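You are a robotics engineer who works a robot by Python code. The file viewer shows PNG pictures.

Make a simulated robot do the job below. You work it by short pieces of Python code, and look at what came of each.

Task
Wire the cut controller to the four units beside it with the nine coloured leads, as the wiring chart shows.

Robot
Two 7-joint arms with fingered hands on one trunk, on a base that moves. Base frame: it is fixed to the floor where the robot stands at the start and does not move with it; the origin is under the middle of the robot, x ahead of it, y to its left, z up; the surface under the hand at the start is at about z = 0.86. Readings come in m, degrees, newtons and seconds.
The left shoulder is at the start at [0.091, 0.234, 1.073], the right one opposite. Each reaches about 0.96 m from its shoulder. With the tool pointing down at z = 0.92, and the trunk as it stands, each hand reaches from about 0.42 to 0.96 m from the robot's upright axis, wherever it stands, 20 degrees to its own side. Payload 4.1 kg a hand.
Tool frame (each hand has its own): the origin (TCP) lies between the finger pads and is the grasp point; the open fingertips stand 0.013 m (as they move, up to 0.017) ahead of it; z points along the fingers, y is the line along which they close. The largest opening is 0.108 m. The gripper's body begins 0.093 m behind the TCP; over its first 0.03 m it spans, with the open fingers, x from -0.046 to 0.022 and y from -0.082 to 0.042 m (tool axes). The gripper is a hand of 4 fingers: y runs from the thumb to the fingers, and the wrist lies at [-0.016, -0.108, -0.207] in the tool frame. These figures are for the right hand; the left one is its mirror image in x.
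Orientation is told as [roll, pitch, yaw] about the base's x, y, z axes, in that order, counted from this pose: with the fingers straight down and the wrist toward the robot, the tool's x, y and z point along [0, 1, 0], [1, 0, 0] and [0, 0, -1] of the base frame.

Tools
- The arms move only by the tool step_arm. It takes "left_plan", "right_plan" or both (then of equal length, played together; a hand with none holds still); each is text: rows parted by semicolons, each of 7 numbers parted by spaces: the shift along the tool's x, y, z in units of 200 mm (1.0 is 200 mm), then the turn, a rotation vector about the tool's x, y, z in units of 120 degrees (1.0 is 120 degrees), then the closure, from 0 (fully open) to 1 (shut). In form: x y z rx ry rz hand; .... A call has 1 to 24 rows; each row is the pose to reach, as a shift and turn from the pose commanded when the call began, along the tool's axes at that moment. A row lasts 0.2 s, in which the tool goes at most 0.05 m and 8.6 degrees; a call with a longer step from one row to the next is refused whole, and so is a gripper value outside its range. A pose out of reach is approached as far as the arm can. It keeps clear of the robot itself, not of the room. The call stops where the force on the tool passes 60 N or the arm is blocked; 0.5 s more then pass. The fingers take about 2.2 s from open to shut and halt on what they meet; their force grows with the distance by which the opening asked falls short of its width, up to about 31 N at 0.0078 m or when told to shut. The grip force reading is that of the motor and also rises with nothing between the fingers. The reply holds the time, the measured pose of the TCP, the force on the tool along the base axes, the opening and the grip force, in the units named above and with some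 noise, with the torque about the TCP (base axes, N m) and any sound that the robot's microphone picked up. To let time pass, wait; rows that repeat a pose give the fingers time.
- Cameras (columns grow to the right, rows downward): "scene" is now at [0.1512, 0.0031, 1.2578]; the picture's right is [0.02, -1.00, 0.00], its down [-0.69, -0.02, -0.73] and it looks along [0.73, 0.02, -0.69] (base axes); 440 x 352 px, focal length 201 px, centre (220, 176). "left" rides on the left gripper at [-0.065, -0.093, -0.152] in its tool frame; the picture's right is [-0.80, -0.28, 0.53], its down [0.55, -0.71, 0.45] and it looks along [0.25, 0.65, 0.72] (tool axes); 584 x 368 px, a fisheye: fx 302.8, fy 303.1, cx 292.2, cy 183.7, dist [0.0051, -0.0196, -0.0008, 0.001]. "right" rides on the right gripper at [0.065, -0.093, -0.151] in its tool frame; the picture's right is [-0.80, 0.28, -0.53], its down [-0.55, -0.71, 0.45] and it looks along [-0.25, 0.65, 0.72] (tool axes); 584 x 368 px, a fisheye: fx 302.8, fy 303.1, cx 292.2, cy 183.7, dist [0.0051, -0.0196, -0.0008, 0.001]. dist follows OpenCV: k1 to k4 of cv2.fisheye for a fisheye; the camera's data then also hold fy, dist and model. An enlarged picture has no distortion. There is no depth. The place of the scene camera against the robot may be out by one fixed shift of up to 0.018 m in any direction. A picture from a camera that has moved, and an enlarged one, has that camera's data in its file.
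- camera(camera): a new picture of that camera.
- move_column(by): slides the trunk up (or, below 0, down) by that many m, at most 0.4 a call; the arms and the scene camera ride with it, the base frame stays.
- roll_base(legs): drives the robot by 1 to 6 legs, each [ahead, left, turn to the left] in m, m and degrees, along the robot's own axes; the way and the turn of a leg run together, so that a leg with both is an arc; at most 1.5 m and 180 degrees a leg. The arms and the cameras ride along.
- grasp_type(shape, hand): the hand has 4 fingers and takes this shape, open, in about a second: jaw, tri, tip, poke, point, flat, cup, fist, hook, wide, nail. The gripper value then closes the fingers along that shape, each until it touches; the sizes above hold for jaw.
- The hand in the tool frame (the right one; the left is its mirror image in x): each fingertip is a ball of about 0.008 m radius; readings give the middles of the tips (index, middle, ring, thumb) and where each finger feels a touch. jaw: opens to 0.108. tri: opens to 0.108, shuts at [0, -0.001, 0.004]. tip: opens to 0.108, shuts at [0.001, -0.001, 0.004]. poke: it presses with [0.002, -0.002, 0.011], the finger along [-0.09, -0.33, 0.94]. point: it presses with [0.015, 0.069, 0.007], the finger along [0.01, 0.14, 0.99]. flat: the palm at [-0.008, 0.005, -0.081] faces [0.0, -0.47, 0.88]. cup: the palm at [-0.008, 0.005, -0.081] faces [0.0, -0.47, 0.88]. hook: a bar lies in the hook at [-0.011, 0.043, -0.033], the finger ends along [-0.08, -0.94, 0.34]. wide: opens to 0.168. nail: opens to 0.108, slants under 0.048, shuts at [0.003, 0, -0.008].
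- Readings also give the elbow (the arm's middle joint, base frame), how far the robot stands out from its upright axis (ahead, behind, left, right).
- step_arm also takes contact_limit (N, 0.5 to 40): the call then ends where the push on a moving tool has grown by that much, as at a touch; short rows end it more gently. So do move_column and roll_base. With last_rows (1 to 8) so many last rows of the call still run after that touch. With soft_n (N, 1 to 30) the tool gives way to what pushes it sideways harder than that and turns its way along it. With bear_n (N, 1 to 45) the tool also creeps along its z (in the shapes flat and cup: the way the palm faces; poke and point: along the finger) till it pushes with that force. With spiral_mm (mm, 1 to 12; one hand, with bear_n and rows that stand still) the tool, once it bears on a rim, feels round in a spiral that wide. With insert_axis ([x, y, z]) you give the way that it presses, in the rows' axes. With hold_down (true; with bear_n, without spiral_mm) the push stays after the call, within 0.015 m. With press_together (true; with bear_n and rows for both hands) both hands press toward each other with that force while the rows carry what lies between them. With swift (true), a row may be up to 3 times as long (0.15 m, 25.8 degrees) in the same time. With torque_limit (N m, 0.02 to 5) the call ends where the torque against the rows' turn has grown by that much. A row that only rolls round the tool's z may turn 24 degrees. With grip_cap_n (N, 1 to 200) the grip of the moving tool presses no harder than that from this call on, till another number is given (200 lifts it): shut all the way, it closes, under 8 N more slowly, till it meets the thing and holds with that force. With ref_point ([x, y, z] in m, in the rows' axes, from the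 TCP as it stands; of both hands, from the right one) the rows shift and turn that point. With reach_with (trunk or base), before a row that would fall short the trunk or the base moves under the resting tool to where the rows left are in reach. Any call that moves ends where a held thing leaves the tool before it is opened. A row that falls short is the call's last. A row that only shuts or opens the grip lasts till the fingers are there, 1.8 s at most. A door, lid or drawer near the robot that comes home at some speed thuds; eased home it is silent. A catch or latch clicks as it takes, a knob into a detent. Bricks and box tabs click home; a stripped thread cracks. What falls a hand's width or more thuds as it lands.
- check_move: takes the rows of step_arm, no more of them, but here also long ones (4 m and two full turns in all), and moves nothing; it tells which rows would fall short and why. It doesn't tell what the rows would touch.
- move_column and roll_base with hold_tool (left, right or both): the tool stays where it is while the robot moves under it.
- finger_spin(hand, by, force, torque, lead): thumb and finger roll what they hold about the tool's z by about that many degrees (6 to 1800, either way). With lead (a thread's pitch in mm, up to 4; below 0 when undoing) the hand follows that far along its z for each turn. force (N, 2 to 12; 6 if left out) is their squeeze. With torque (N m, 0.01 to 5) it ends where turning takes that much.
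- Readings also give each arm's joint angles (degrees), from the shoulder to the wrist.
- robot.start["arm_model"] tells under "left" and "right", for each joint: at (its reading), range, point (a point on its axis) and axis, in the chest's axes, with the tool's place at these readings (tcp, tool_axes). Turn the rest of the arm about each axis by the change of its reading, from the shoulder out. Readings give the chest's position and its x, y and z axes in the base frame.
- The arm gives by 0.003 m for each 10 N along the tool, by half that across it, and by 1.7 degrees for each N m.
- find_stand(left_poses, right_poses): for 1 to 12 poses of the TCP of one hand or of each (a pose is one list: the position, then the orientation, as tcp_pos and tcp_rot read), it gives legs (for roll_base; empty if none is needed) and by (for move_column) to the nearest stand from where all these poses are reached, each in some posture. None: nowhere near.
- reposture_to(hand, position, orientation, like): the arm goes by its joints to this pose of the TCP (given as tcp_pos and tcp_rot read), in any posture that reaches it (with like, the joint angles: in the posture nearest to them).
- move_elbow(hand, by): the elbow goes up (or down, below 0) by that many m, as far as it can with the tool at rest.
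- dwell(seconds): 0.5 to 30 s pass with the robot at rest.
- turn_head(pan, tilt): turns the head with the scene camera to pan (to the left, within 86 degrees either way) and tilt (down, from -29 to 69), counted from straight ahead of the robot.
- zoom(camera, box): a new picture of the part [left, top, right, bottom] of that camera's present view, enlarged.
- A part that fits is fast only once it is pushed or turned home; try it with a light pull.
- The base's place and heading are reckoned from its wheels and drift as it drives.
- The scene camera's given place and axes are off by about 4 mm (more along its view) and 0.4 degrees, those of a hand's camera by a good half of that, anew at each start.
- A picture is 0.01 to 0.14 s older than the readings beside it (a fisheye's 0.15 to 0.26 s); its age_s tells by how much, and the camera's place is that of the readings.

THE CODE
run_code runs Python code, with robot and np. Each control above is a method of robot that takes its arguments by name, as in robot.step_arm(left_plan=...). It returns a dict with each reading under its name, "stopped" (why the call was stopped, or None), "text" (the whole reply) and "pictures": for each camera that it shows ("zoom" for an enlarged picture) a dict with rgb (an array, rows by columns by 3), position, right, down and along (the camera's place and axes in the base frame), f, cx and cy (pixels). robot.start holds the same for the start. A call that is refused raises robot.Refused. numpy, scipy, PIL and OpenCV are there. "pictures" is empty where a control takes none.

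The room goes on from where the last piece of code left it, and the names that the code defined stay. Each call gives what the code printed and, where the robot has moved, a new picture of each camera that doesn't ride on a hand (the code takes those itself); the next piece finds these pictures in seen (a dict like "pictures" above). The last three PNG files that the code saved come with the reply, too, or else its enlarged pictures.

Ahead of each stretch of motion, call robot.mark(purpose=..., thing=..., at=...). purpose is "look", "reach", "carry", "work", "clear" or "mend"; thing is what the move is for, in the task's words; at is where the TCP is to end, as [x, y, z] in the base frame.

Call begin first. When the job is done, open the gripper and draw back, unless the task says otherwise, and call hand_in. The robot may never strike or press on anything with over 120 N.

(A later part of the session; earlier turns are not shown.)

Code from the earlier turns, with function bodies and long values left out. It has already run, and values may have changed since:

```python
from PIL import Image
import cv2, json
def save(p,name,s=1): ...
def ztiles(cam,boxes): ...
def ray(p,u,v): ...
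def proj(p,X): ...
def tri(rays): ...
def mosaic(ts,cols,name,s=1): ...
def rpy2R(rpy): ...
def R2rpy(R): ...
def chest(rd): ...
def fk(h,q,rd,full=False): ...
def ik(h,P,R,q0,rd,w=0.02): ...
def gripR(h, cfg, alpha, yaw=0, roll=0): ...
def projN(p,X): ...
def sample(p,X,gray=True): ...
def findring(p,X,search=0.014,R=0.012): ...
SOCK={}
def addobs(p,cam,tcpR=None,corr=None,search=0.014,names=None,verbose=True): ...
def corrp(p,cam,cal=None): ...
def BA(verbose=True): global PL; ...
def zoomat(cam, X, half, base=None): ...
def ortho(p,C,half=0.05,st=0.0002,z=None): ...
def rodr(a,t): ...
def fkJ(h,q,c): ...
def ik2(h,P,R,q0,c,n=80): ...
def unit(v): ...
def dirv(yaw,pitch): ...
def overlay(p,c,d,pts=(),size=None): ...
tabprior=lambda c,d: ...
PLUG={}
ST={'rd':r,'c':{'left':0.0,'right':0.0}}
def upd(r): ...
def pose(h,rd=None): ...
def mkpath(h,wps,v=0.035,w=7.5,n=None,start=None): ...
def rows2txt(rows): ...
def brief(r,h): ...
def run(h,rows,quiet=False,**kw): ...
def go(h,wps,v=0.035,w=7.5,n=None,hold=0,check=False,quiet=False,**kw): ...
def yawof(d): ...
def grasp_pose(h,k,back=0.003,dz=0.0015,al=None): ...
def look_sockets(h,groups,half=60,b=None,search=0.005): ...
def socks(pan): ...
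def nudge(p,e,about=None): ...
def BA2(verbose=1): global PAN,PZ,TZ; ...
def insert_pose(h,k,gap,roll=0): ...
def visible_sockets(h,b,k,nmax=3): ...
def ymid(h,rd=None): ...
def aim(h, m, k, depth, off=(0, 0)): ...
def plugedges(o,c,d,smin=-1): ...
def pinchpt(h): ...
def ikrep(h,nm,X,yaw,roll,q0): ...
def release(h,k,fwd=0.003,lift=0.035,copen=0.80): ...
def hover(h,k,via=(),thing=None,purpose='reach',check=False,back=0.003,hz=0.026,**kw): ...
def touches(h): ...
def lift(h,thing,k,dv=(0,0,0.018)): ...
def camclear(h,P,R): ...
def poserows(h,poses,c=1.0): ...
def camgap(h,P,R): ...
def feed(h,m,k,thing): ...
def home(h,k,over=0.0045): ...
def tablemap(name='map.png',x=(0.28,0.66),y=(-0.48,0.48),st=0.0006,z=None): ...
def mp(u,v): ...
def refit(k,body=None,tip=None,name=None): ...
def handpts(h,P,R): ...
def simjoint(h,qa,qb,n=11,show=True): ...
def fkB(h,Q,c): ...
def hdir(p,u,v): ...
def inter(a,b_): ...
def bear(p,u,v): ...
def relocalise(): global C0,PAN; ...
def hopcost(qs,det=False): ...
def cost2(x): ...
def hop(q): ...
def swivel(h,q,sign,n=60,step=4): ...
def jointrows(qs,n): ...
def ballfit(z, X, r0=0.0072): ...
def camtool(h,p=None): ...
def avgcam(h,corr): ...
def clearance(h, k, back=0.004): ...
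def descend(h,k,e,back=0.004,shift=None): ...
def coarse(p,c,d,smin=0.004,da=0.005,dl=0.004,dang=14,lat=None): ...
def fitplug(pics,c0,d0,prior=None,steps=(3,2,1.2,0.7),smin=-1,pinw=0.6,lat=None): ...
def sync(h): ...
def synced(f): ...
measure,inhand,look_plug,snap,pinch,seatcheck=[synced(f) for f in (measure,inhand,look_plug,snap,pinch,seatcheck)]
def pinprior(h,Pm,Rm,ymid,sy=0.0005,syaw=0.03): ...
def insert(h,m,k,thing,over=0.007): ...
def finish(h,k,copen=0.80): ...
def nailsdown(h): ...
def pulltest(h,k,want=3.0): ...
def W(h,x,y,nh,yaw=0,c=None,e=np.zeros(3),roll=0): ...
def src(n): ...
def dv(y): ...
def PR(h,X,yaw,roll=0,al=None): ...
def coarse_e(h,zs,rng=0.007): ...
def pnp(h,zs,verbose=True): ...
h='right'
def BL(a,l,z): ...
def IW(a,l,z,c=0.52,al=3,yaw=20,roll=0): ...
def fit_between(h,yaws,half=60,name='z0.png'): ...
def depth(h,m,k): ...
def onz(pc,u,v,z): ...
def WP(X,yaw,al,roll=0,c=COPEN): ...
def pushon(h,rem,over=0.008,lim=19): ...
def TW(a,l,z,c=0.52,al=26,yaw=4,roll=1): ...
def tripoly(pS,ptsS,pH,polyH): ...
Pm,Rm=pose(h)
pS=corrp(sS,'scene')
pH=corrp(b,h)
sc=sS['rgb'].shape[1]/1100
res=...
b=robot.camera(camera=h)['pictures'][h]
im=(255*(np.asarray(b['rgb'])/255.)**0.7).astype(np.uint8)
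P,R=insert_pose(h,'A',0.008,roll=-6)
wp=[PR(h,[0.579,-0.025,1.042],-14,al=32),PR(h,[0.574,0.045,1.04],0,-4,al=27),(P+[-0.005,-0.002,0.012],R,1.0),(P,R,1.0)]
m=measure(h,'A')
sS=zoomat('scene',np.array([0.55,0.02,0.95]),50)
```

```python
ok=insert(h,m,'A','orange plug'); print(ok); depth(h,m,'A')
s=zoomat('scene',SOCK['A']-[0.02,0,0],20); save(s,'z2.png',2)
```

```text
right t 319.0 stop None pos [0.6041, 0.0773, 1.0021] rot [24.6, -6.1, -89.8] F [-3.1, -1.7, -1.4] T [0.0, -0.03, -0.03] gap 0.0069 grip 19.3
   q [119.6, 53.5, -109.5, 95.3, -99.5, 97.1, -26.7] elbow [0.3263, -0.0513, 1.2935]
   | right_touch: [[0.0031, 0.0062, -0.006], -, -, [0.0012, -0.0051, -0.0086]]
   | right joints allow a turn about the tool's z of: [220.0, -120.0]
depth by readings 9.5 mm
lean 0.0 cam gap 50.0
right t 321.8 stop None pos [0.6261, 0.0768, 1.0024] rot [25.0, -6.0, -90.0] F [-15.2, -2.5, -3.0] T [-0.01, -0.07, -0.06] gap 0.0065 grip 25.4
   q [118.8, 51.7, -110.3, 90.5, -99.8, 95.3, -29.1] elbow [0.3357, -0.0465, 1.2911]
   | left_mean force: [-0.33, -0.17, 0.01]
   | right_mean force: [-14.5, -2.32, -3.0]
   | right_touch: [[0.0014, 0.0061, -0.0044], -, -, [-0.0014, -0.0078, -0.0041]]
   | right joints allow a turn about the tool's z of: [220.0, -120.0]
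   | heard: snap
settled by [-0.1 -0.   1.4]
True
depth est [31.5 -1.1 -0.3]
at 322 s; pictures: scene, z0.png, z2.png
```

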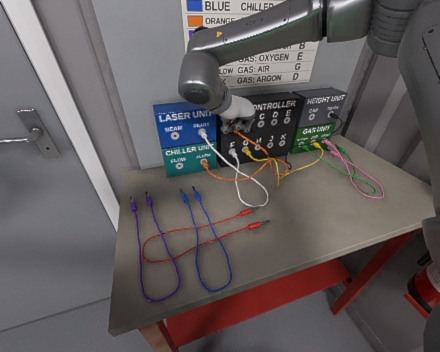

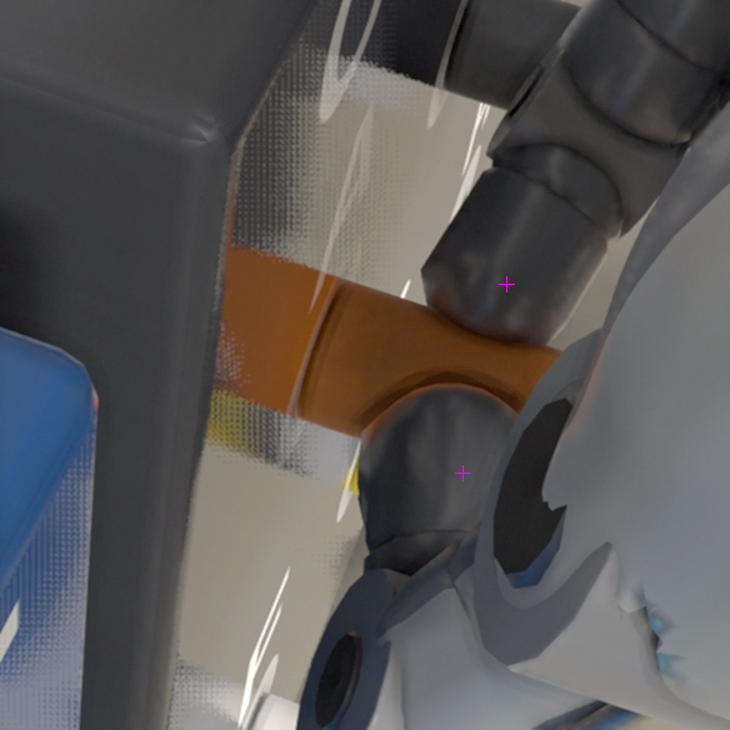

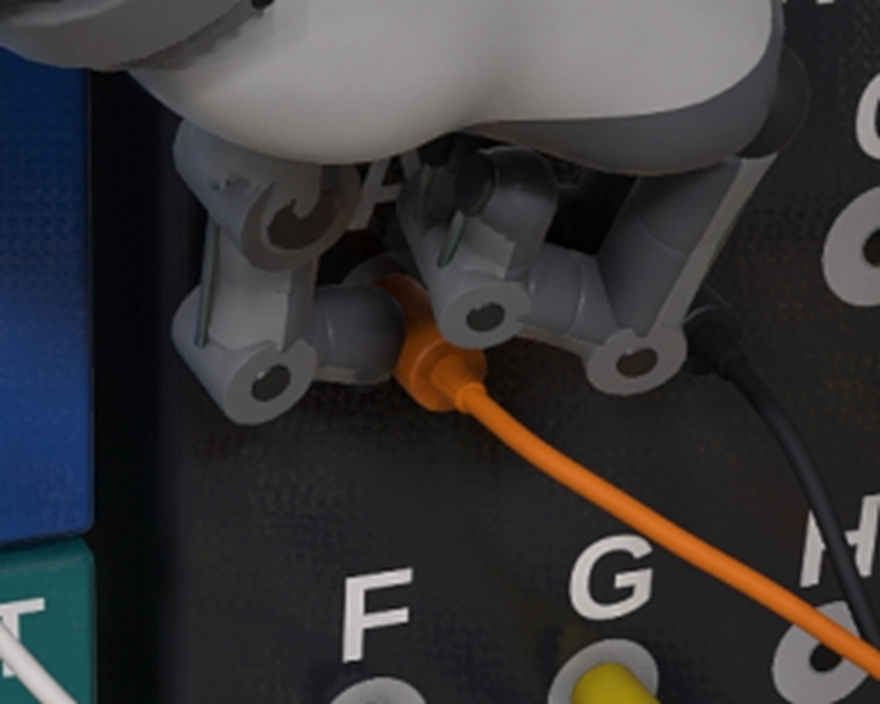

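```python
print(finish(h,'A',copen=0.82))
tablemap(x=(0.22,0.66))
sync(h); bH=robot.camera(camera=h)['pictures'][h]; im=(255*(np.asarray(bH['rgb'])/255.)**0.7).astype(np.uint8); Image.fromarray(im).resize((584*2,368*2),Image.LANCZOS).save('z1.png')
sS=zoomat('scene',np.array([0.55,-0.02,0.94]),45); im=(255*(np.asarray(sS['rgb'])/255.)**0.7).astype(np.uint8); Image.fromarray(im).resize((1100,880),Image.LANCZOS).save('z2.png')
```

```text
right t 323.5 stop None pos [0.625, 0.0772, 1.0024] rot [25.2, -5.8, -90.0] F [6.5, -2.4, -1.0] T [0.03, -0.02, -0.03] gap 0.0055 grip 26.0
   q [119.2, 52.2, -110.2, 91.6, -99.9, 95.5, -28.3] elbow [0.3351, -0.0469, 1.2926]
   | left_mean force: [0.0, 0.28, -0.08]
   | right_mean force: [5.89, -2.61, -0.51]
   | right_touch: [[0.0023, 0.0054, -0.0041], -, -, [-0.0002, -0.006, -0.0046]]
   | right joints allow a turn about the tool's z of: [220.0, -120.0]
settled by [ 0.5 -0.8  2. ]
pull 5.9 N
right t 326.3 stop None pos [0.5946, 0.0814, 1.034] rot [25.1, -6.0, -89.9] F [-0.3, 0.4, 0.0] T [0.01, -0.03, 0.01] gap 0.0197 grip 0.1
   q [122.7, 54.7, -109.0, 95.8, -97.7, 98.7, -28.1] elbow [0.3144, -0.0556, 1.3114]
   | right joints allow a turn about the tool's z of: [220.0, -120.0]
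True
settled by [ 1.9 -0.8  1. ]
at 326 s; pictures: scene, map.png, z1.png, z2.png
```

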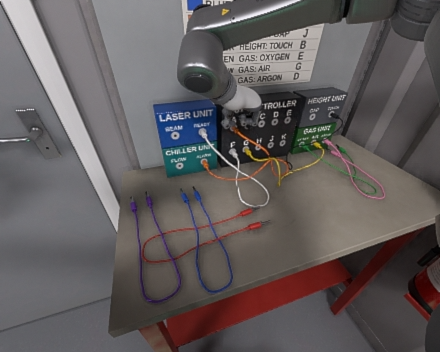

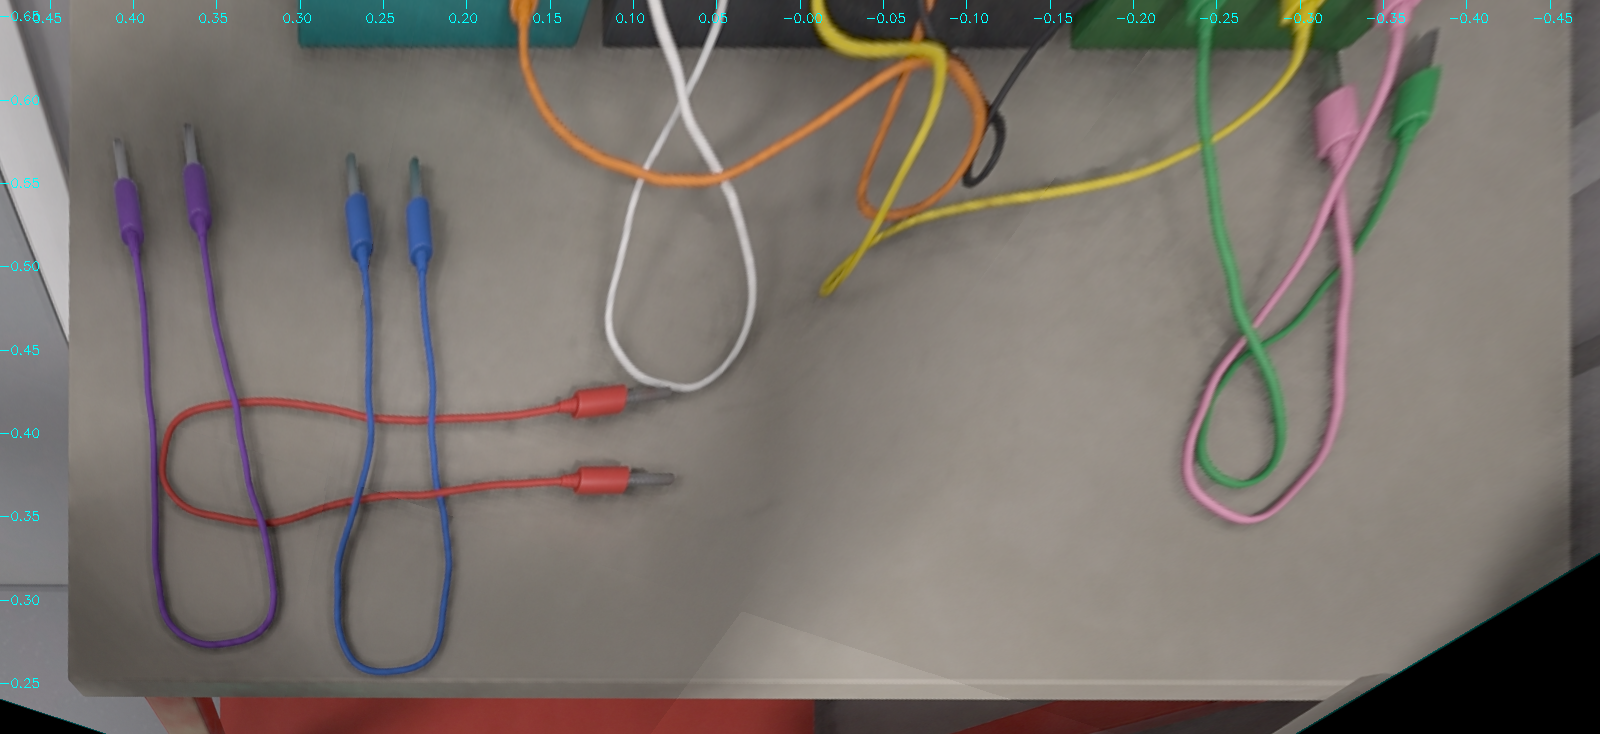

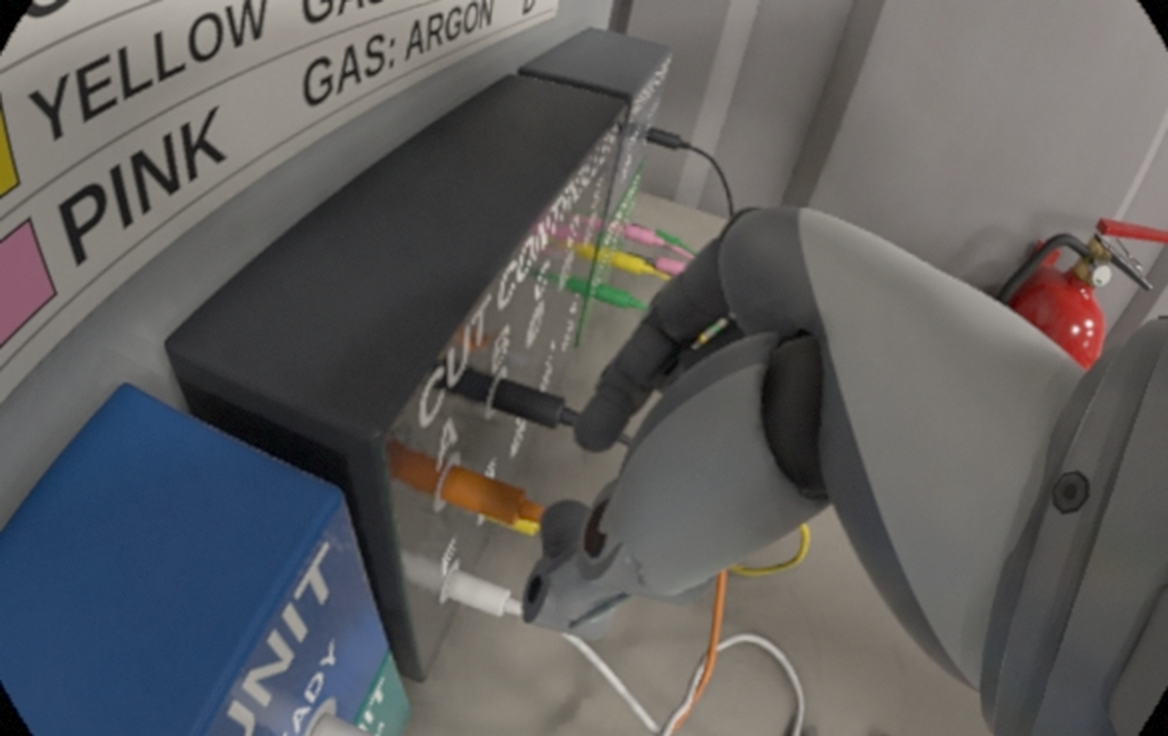

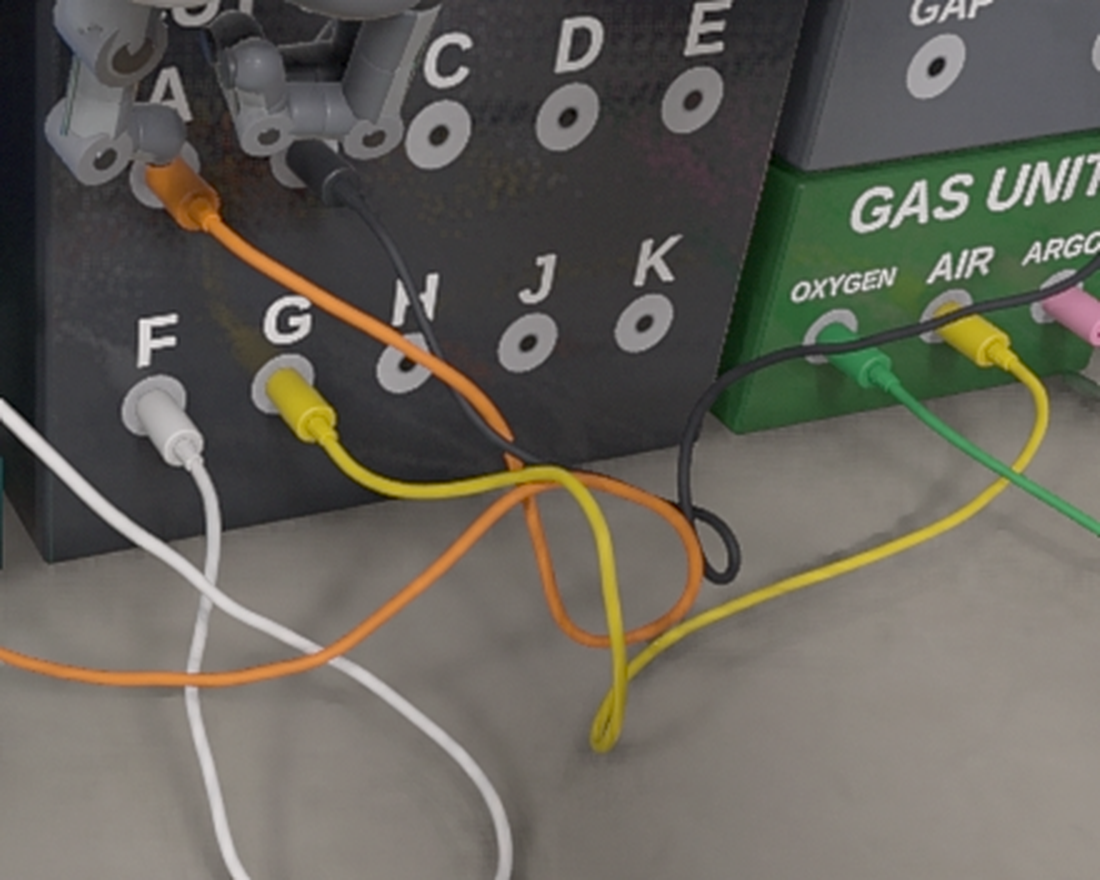

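```python
AL=27; sync(h)
ims=[refit('blueL'),refit('blueR'),refit('purpleL'),refit('purpleR'),refit('redF',(602,401),(668,393)),refit('redN')]; mosaic(ims,3,'z2.png',1.2)
via=[WP([0.555,0.17,1.045],3,26,-1),WP([0.525,0.258,0.99],7,27)]
rows=hover(h,'blueL',via=via,back=0.005,check=True)
C0=chest(ST['rd'])[0]; q=np.array(ST['rd']['right_joint angles'])
q=ikrep(h,'blueL',PLUG['blueL'][0],7,0,q); ikrep(h,'FLOW',[0.62,0.257,0.901],-3,0,q); ikrep(h,'BEAM',[0.62,0.257,1.006],-3,0,q); ikrep(h,'purpleL',PLUG['purpleL'][0]+[0,0.01,0],10,0,q); ikrep(h,'redF',PLUG['redF'][0],-82,0,q)
```

```text
blueL [0.5234 0.2648 0.868 ] 7.0 77 shift [ 0.2 -0.  -0. ]
blueR [0.5208 0.2288 0.868 ] 4.2 76 shift [-0.2  0.   0. ]
purpleL [0.532  0.4028 0.8681] 8.7 76 shift [1.1 1.3 0.5]
purpleR [0.5412 0.3619 0.8681] 7.8 77 shift [1.4 1.4 0.5]
redF [0.4194 0.1214 0.868 ] -80.5 53 shift [7.2 1.  0.6]
redN [0.3722 0.1197 0.868 ] -87.5 47 shift [0.4 0.5 0.5]
13 rows: every row is in reach
right fingertips at the last pose, as now bent (base frame): [[0.52, 0.245, 0.894], [0.488, 0.264, 0.928], [0.468, 0.264, 0.928], [0.514, 0.281, 0.895]]
right blueL roll 0 [ 118.   26. -114.  101.  -93.   85.    4.] err 0.0 margin 30 elbow [0.38 0.11 1.26] wrist [0.4  0.36 1.04]
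right FLOW roll 0 [ 116.   25. -116.   78.  -88.   88.  -10.] err 0.0 margin 27 elbow [0.39 0.12 1.25] wrist [0.52 0.37 1.07]
right BEAM roll 0 [ 126.   28. -117.   76.  -80.   90.  -19.] err 0.0 margin 25 elbow [0.35 0.12 1.31] wrist [0.52 0.37 1.18]
right purpleL roll 0 [ 120.    8. -112.   79.  -85.   86.   -4.] err 0.0 margin 29 elbow [0.37 0.24 1.23] wrist [0.41 0.5  1.04]
right redF roll 0 [ 108.   42. -122.   94.  -51.   95.   53.] err 0.0 margin 20 elbow [ 0.39 -0.01  1.22] wrist [0.51 0.24 1.04]
at 326 s; pictures: scene, z2.png
```

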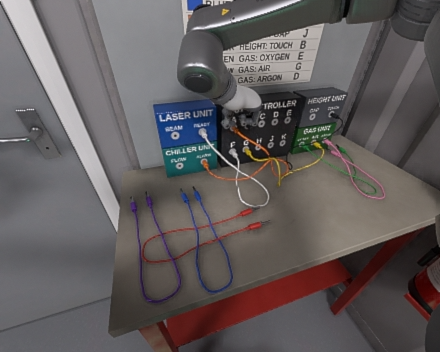

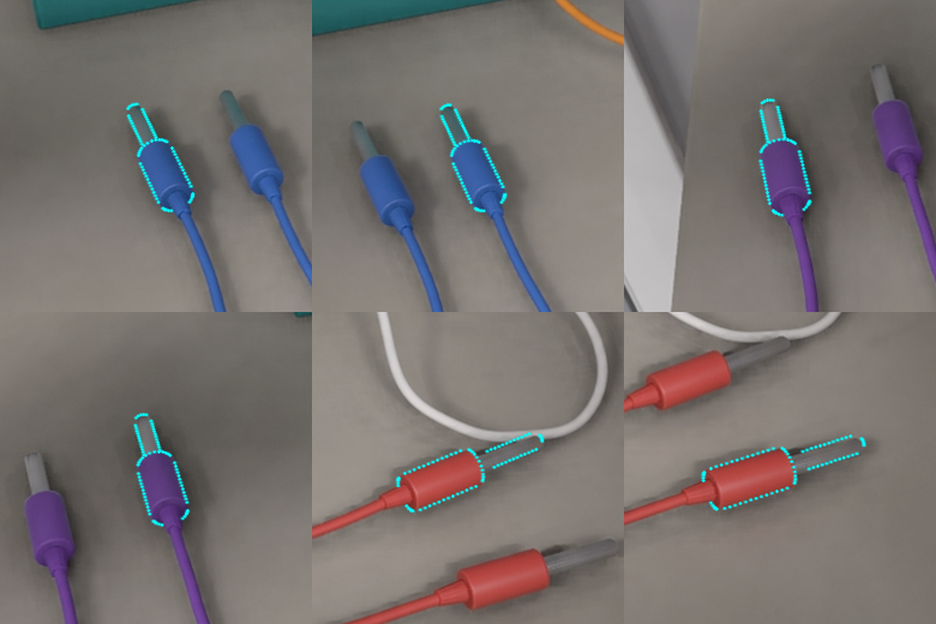

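```python
r=hover(h,'blueL',via=via,thing='blue plug',back=0.005)
e,b=look_plug(h,'blueL',name='z0.png'); save(b,'z1.png',1.5)
```

```text
right t 329.0 stop None pos [0.5206, 0.2634, 0.8874] rot [26.7, -0.2, -83.3] F [0.2, -0.3, 0.2] T [0.02, 0.0, 0.01] gap 0.0226 grip 0.1
   q [114.9, 30.8, -105.3, 102.9, -95.7, 93.7, 2.3] elbow [0.3885, 0.0837, 1.2499]
   | left_mean force: [0.36, -0.14, 0.25]
   | right_mean force: [0.06, -0.11, -0.32]
   | right joints allow a turn about the tool's z of: [190.0, -230.0]
settled by [-0.  -1.2  1.3]
coarse [-0.5 -1.  -3. ]
pnp [('FLOW', 72), ('BEAM', 72), ('H', 44), ('J', 49), ('K', 63)] [-1.95  0.28 -1.3  -1.17 -0.19  1.81] res 0.7
blueL moved mm [0.1 0.  0.1] yaw 7.0 -> 6.9 n 42
at 329 s; pictures: scene, z0.png, z1.png
```

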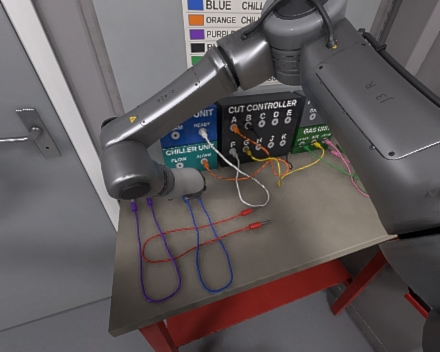

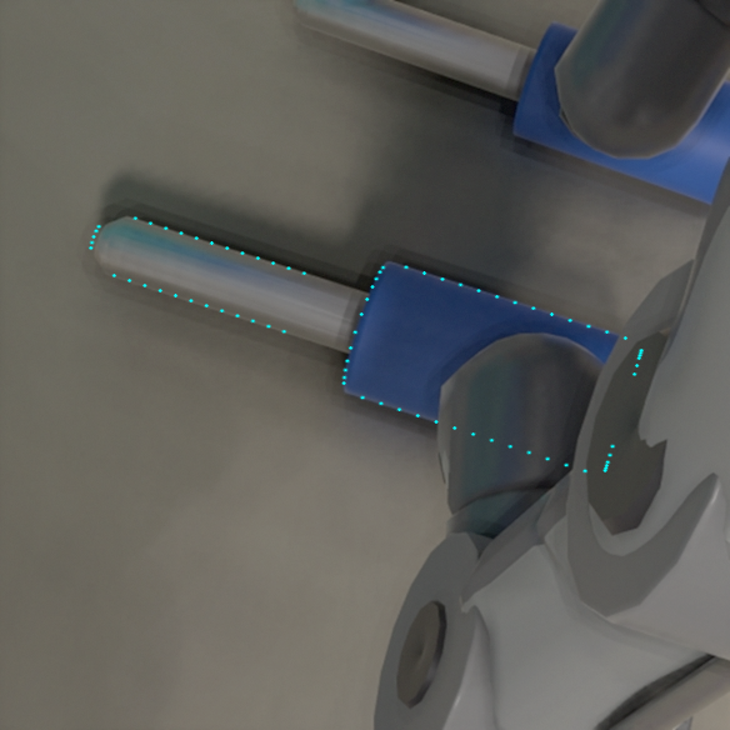

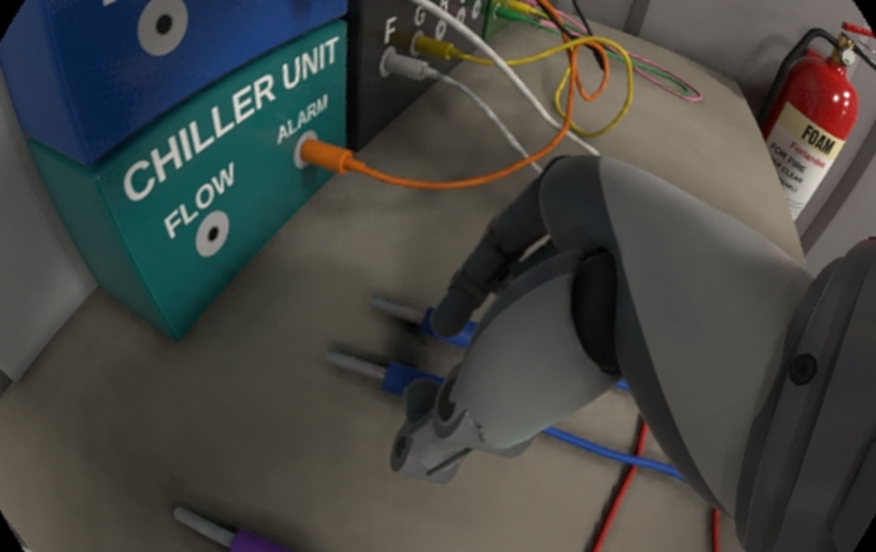

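```python
zH=zoomat(h,np.array([0.55,-0.02,0.93]),55,b); pHb=nudge(corrp(zH,h),e,pose(h)[0])
sS=zoomat('scene',np.array([0.55,-0.02,0.94]),36); pSb=corrp(sS,'scene')
A_=cv2.resize((255*(np.asarray(zH['rgb'])/255.)**0.7).astype(np.uint8),(876,876)); B_=cv2.resize((255*(np.asarray(sS['rgb'])/255.)**0.7).astype(np.uint8),(1095,876))
print(zH['rgb'].shape,sS['rgb'].shape)
r=descend(h,'blueL',e,back=0.006); print(nailsdown(h))
if nailsdown(h):
    r=pinch(h); lift(h,'blue plug','H')
else: snap(h,'z0.png')
Image.fromarray(np.hstack([A_,B_])).save('z2.png')
```

```text
(584, 584, 3) (352, 440, 3)
shift 14.8 mm
xy error [ 1.  -1.2  0. ]
right t 331.9 stop None pos [0.5197, 0.2787, 0.861] rot [26.8, -0.2, -83.3] F [-0.1, 0.0, 2.0] T [-0.01, 0.0, -0.02] gap 0.0231 grip 0.1
   q [112.6, 27.2, -105.8, 100.7, -97.0, 93.3, 4.2] elbow [0.3968, 0.0998, 1.2288]
   | left_mean force: [0.26, -0.27, 0.32]
   | right_mean force: [-0.04, -0.15, 0.72]
   | right_touch: [[-0.002, 0.0147, -0.0004], -, -, [-0.0052, -0.014, -0.0012]]
   | right joints allow a turn about the tool's z of: [180.0, -110.0]
True
settled by [ 1.3 -1.9  2.8]
before pinch: centre ahead 6.6 mm, lateral 4.9, yaw diff 0.1, n 48
right t 333.7 stop None pos [0.5229, 0.2796, 0.8597] rot [26.8, -0.2, -82.8] F [0.0, 0.9, 1.5] T [0.01, 0.0, -0.03] gap 0.0117 grip 4.1
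   q [112.6, 27.2, -105.9, 100.4, -97.3, 93.0, 3.5] elbow [0.3968, 0.0998, 1.2288]
   | left_mean force: [0.31, -0.31, 0.2]
   | right_mean force: [-0.17, -0.08, 2.12]
   | right_touch: [[0.0022, 0.0073, -0.0069], -, -, [-0.0005, -0.0069, -0.0067]]
   | right joints allow a turn about the tool's z of: [180.0, -110.0]
right t 335.2 stop None pos [0.5218, 0.2791, 0.8779] rot [26.8, -0.2, -82.8] F [0.5, 0.3, -0.2] T [-0.01, 0.0, -0.01] gap 0.0098 grip 11.5
   q [114.0, 28.3, -105.0, 100.7, -96.2, 93.8, 2.3] elbow [0.3913, 0.0961, 1.2414]
   | right_touch: [[0.0033, 0.0071, -0.0081], -, -, [0.0018, -0.0067, -0.0076]]
   | right joints allow a turn about the tool's z of: [180.0, -240.0]
settled by [ 1.6 -1.   2.3]
held: ahead of pinch 5.6, below 2.6 mm, alpha 28.0, yaw -2.4, n 32 tips [ 0.0025  0.0105 -0.0079] [ 0.001  -0.0131 -0.0093]
at 335 s; pictures: scene, z1.png, z0.png, z2.png
```

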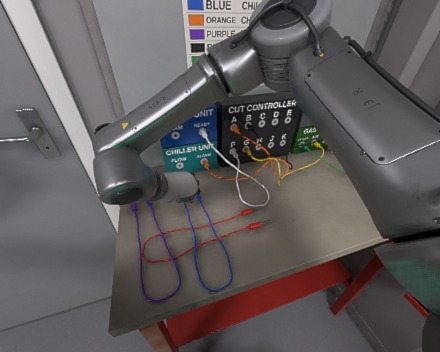

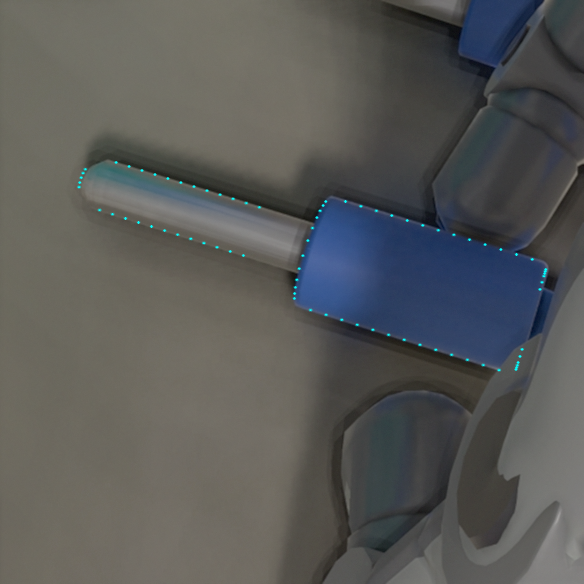

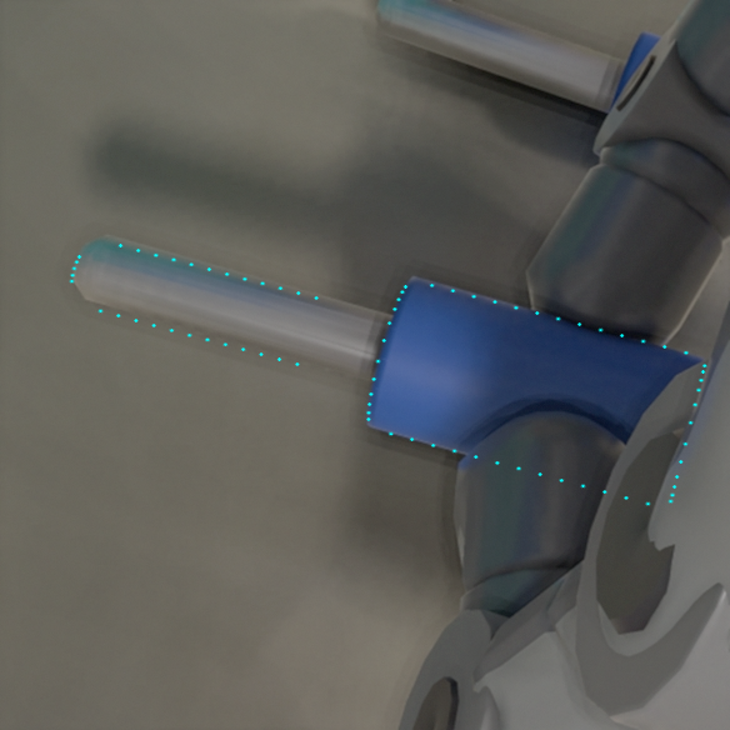

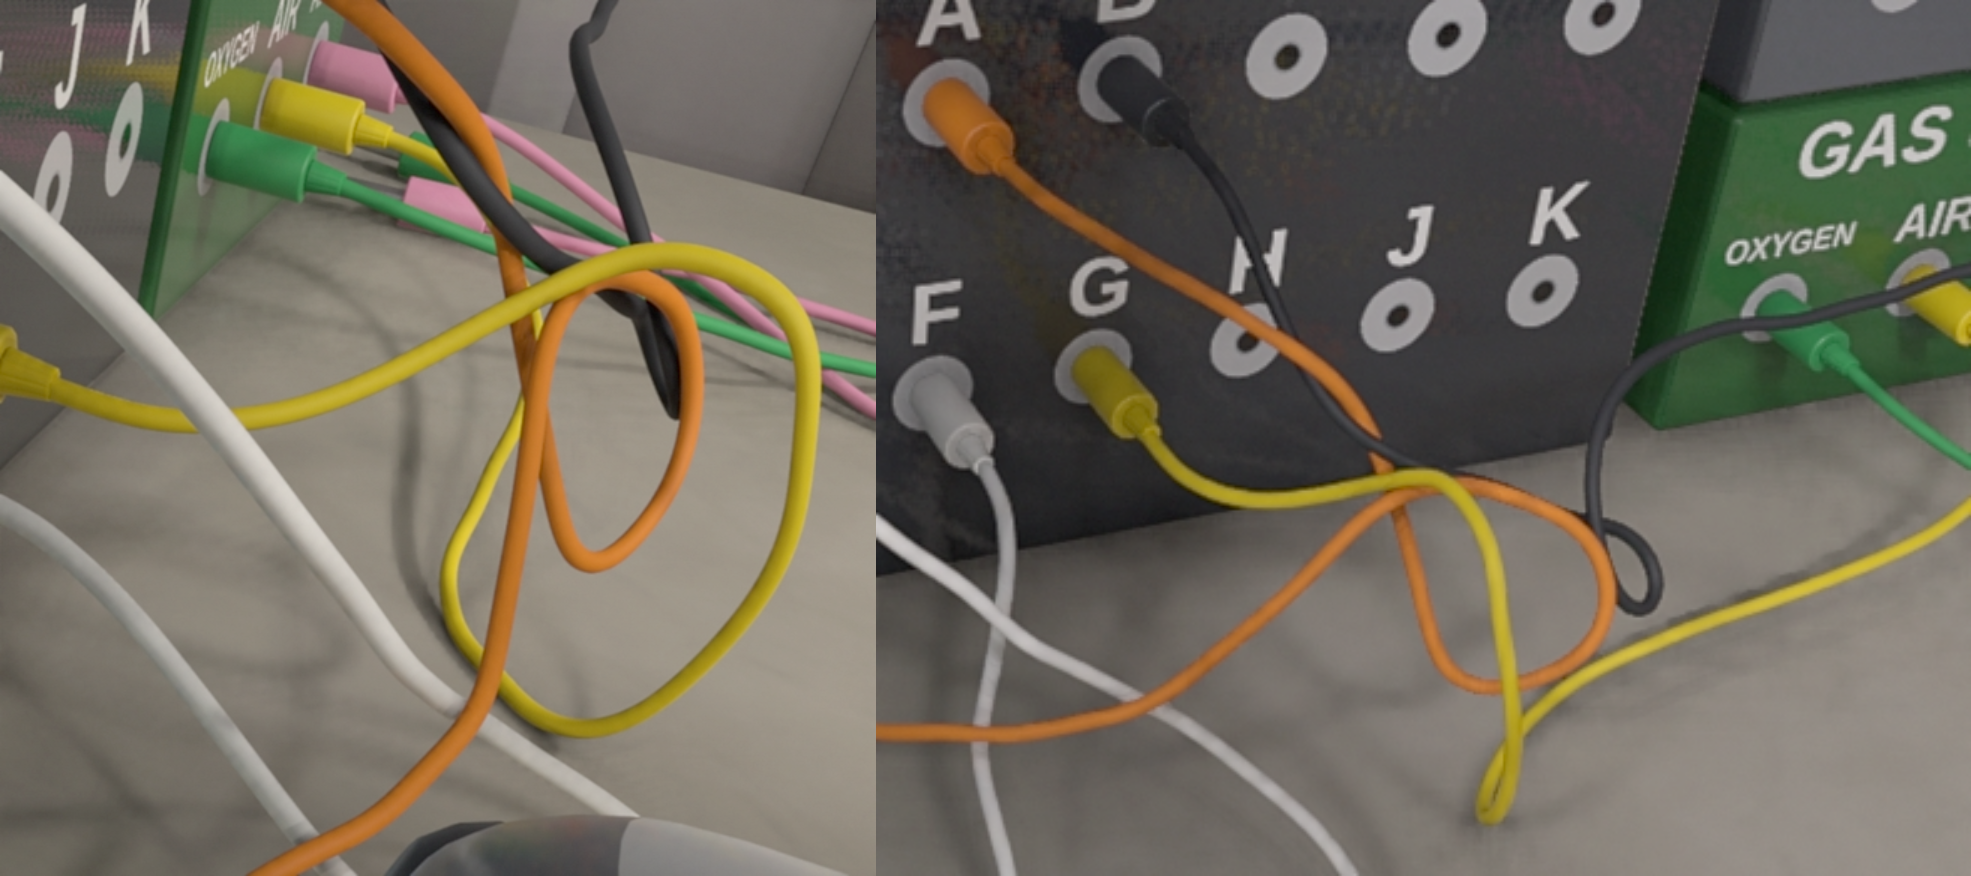

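```python
def tp(nm,S_,H_):
    res=tripoly(pSb,(np.array(S_,float)-[876,0])*440/1095,pHb,np.array(H_,float)*584/876)
    print(nm,[(np.round(X,3).tolist(),round(float(D))) for X,D in res])
tp('orangeA',[(1120,240),(1200,290),(1280,340),(1340,385),(1380,460),(1410,560),(1440,660)],[(330,0),(400,40),(470,110),(500,190),(515,280),(530,400),(560,520),(590,565)])
tp('black',[(1220,185),(1260,270),(1310,380),(1370,445),(1440,475)],[(380,50),(430,120),(490,200),(540,255),(600,290),(640,320)])
tp('yellow',[(1200,475),(1280,500),(1360,490),(1430,477),(1485,530),(1505,640)],[(60,385),(150,418),(260,415),(400,365),(520,305),(620,262),(700,255),(780,295),(808,370),(795,520),(720,650),(600,728)])
tp('orange2',[(1200,665),(1300,580),(1400,500)],[(350,835),(460,735),(495,650),(520,500),(545,350),(580,290),(630,280)])
tp('black2',[(1600,450),(1640,375),(1720,330)],[(610,0),(582,45),(600,120),(640,240),(665,330)])
```

```text
orangeA [([0.567, 0.062, 1.0], 61), ([0.559, 0.044, 0.988], 1), ([0.546, 0.028, 0.979], 1), ([0.539, 0.014, 0.968], 1), ([0.529, 0.006, 0.951], 1), ([0.518, -0.0, 0.928], 1), ([0.503, -0.004, 0.907], 0)]
black [([0.578, 0.031, 1.004], 162), ([0.564, 0.025, 0.988], 48), ([0.543, 0.02, 0.968], 1), ([0.528, 0.01, 0.957], 1), ([0.521, -0.006, 0.949], 0)]
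yellow [([0.501, 0.071, 0.977], 0), ([0.494, 0.054, 0.971], 1), ([0.59, -0.031, 0.898], 0), ([0.613, -0.07, 0.88], 1), ([0.487, 0.004, 0.957], 1), ([0.473, 0.003, 0.936], 1)]
orange2 [([0.509, 0.06, 0.916], 1), ([0.515, 0.032, 0.931], 1), ([0.518, 0.006, 0.946], 1)]
black2 [([0.517, -0.048, 0.951], 1), ([0.531, -0.065, 0.961], 1), ([0.539, -0.094, 0.964], 0)]
at 335 s; pictures: none, as the robot has not moved
```

```python
PLUG.pop('blueL',None); sync(h)
P,R=insert_pose(h,'H',0.009,roll=20); print(P,R2rpy(R))
wp=[PR(h,[0.512,0.255,0.95],4,3),PR(h,[0.505,0.16,1.015],0,8),PR(h,[0.525,0.02,1.025],-2,15),(P+[-0.006,-0.032,0.075],R,1.0),(P+[-0.002,-0.018,0.018],R,1.0),(P,R,1.0)]
rows=go(h,wp,v=0.027,hold=2,check=True); camclear(h,P+[0.039,0,0],R)
assert len(rows)<=24
r=go(h,wp,v=0.027,hold=2)
m=measure(h,'H'); camclear(h,*aim(h,m,'H',0.03))
s=zoomat('scene',np.array([0.53,0.0,0.93]),48); save(s,'z2.png',2.4)
```

```text
[ 0.5821 -0.0164  0.9155] [ 27.1385  20.0029 -92.5775]
23 rows: every row is in reach
right fingertips at the last pose, as now bent (base frame): [[0.579, -0.029, 0.918], [0.543, -0.03, 0.963], [0.524, -0.026, 0.962], [0.578, -0.007, 0.926]]
camera housing: gap to panel 13.5 mm, lowest z 1.096, optical centre gap 27.0
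right t 340.3 stop None pos [0.5813, -0.0175, 0.9146] rot [27.3, 19.6, -92.8] F [0.0, 0.6, 0.0] T [-0.01, -0.01, 0.02] gap 0.0087 grip 11.6
   q [106.9, 77.1, -107.0, 104.6, -100.4, 73.7, -24.3] elbow [0.2516, -0.1915, 1.2319]
   | left_mean force: [-0.05, -0.47, 0.12]
   | right_mean force: [-0.07, -0.21, -0.41]
   | right_touch: [[0.0019, 0.0066, -0.0074], -, -, [0.0006, -0.0071, -0.0074]]
   | right joints allow a turn about the tool's z of: [220.0, -200.0]
settled by [ 0.8 -2.   0.9]
coarse [-1.5  2.5 -3. ]
pnp [('H', 72), ('J', 72), ('C', 72), ('K', 72)] [-2.41  2.96 -1.68  1.49 -1.41  3.41] res 0.2
tool (array([ 0.0056, -0.0006, -0.003 ]), array([ 0.8918, -0.0776,  0.4457])) n 42 | tip-socket mm [-11.16   1.04  -0.25] yaw,pitch 1.28 2.41
camera housing: gap to panel 3.9 mm, lowest z 1.098, optical centre gap 17.2
at 340 s; pictures: scene, z0.png, z2.png
```

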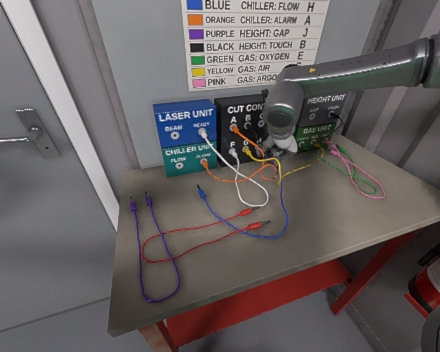

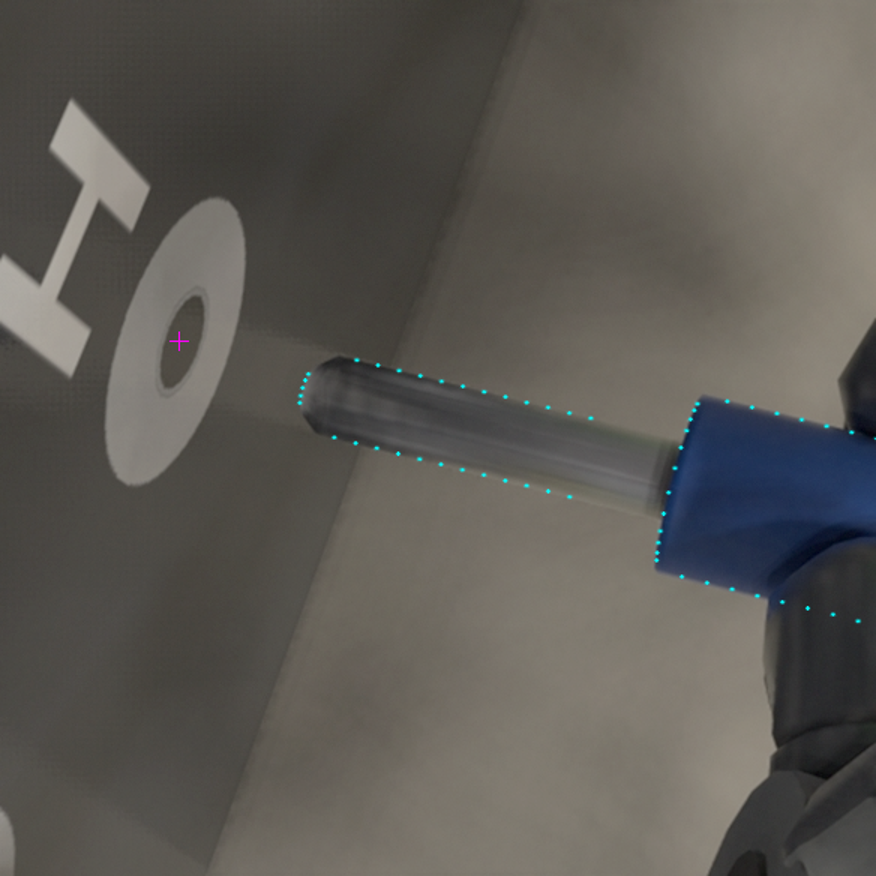

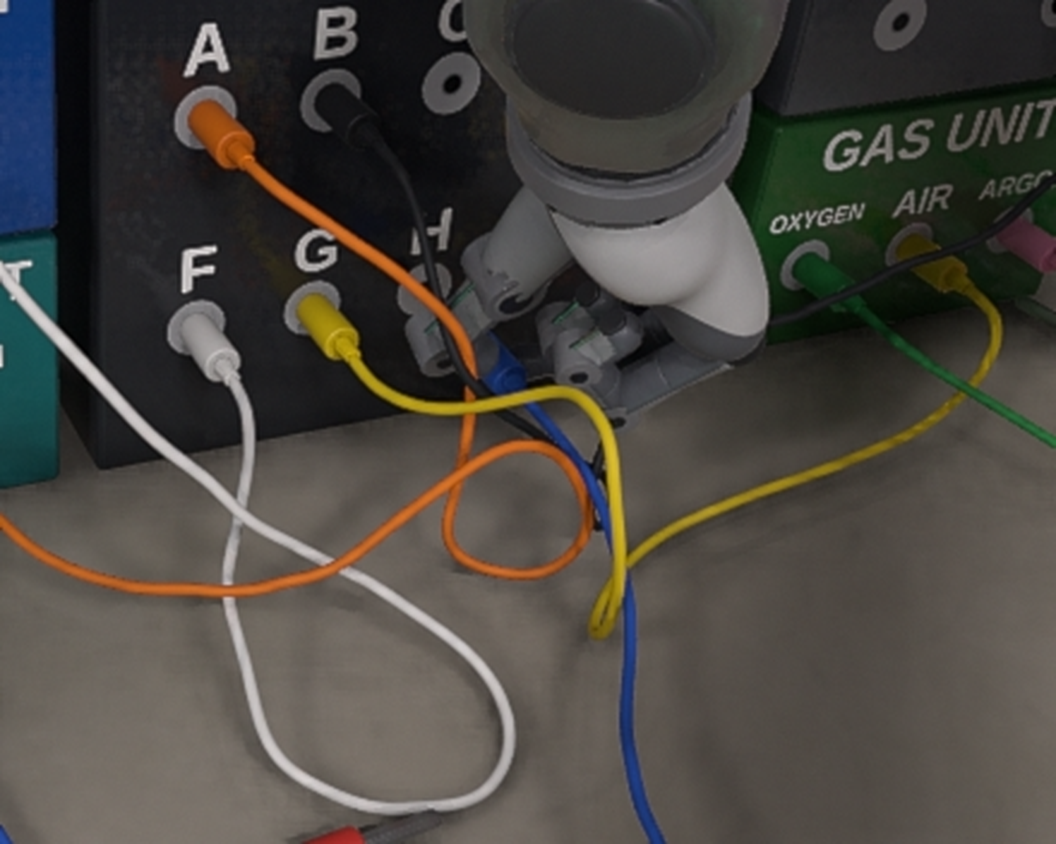

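```python
ok=insert(h,m,'H','blue plug'); print(ok); depth(h,m,'H')
s=zoomat('scene',SOCK['H']-[0.04,0,0],30); save(s,'z2.png',2.2)
```

```text
right t 342.7 stop None pos [0.6028, -0.0162, 0.9158] rot [24.9, 19.8, -94.8] F [-2.6, -0.2, 0.2] T [-0.01, -0.04, -0.01] gap 0.009 grip 13.0
   q [106.0, 74.0, -106.3, 97.9, -96.9, 74.9, -28.5] elbow [0.2686, -0.1791, 1.2275]
   | right_touch: [[0.0021, 0.0071, -0.0062], -, -, [0.0009, -0.0074, -0.008]]
   | right joints allow a turn about the tool's z of: [360.0, -210.0]
depth by readings 9.8 mm
lean 0.0 cam gap 50.0
right t 345.4 stop None pos [0.6234, -0.0168, 0.9149] rot [24.6, 19.6, -94.5] F [-14.3, 1.0, -0.6] T [-0.01, -0.09, 0.04] gap 0.008 grip 26.5
   q [104.7, 71.6, -105.7, 93.0, -96.2, 74.3, -31.1] elbow [0.2824, -0.1729, 1.2225]
   | left_mean force: [0.07, -0.21, 0.36]
   | right_mean force: [-15.25, 0.83, -1.37]
   | right_touch: [[0.0017, 0.0058, -0.0064], -, -, [0.0035, -0.0073, -0.0055]]
   | right joints allow a turn about the tool's z of: [360.0, -220.0]
   | heard: snap
settled by [ 1.8 -1.8  1.7]
True
depth est [32.2  1.  -1.5]
at 345 s; pictures: scene, z0.png, z2.png
```

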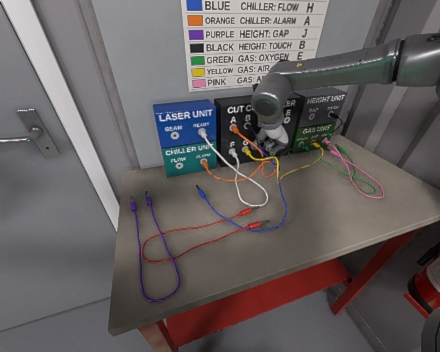

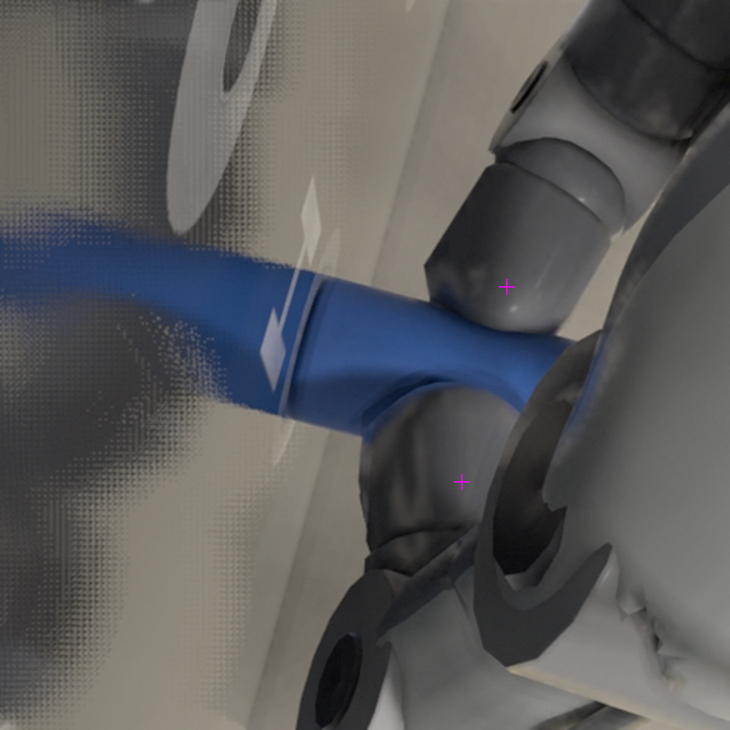

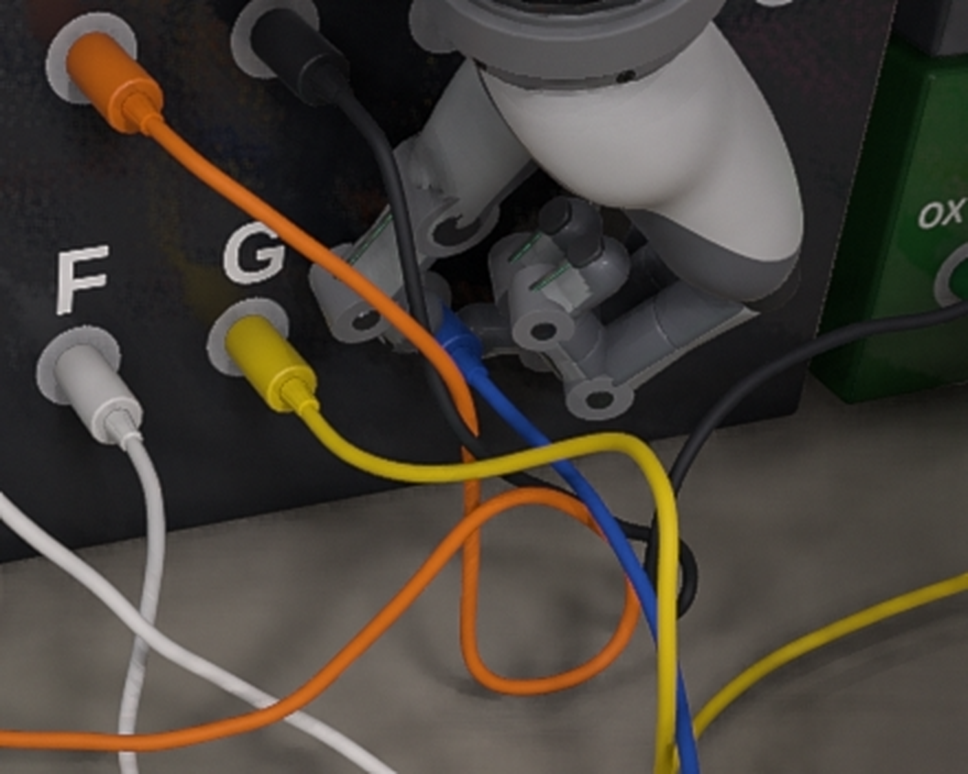

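```python
print(finish(h,'H',copen=0.82))
tablemap(x=(0.26,0.66))
s=zoomat('scene',np.array([0.42,0.16,0.87]),50); save(s,'z2.png',2.4)
```

```text
right t 347.1 stop None pos [0.6216, -0.0156, 0.9155] rot [24.9, 19.8, -94.6] F [5.1, -0.1, -1.0] T [0.0, 0.03, 0.03] gap 0.0071 grip 25.9
   q [105.0, 72.2, -105.6, 94.1, -96.5, 74.4, -30.5] elbow [0.2807, -0.1732, 1.2238]
   | left_mean force: [0.37, -0.39, -0.12]
   | right_mean force: [4.46, -0.22, 0.01]
   | right_touch: [[0.0017, 0.0062, -0.007], -, -, [0.0018, -0.0066, -0.0056]]
   | right joints allow a turn about the tool's z of: [360.0, -210.0]
settled by [ 0.8 -3.1  1.6]
pull 4.5 N
right t 349.7 stop None pos [0.5927, -0.0262, 0.9457] rot [25.0, 19.8, -94.7] F [0.9, 0.6, 0.2] T [0.02, 0.0, -0.01] gap 0.0206 grip 0.1
   q [108.9, 77.0, -106.2, 99.0, -95.4, 77.0, -30.9] elbow [0.2477, -0.1899, 1.2385]
   | right joints allow a turn about the tool's z of: [360.0, -200.0]
True
at 350 s; pictures: scene, z1.png, map.png, z2.png
```

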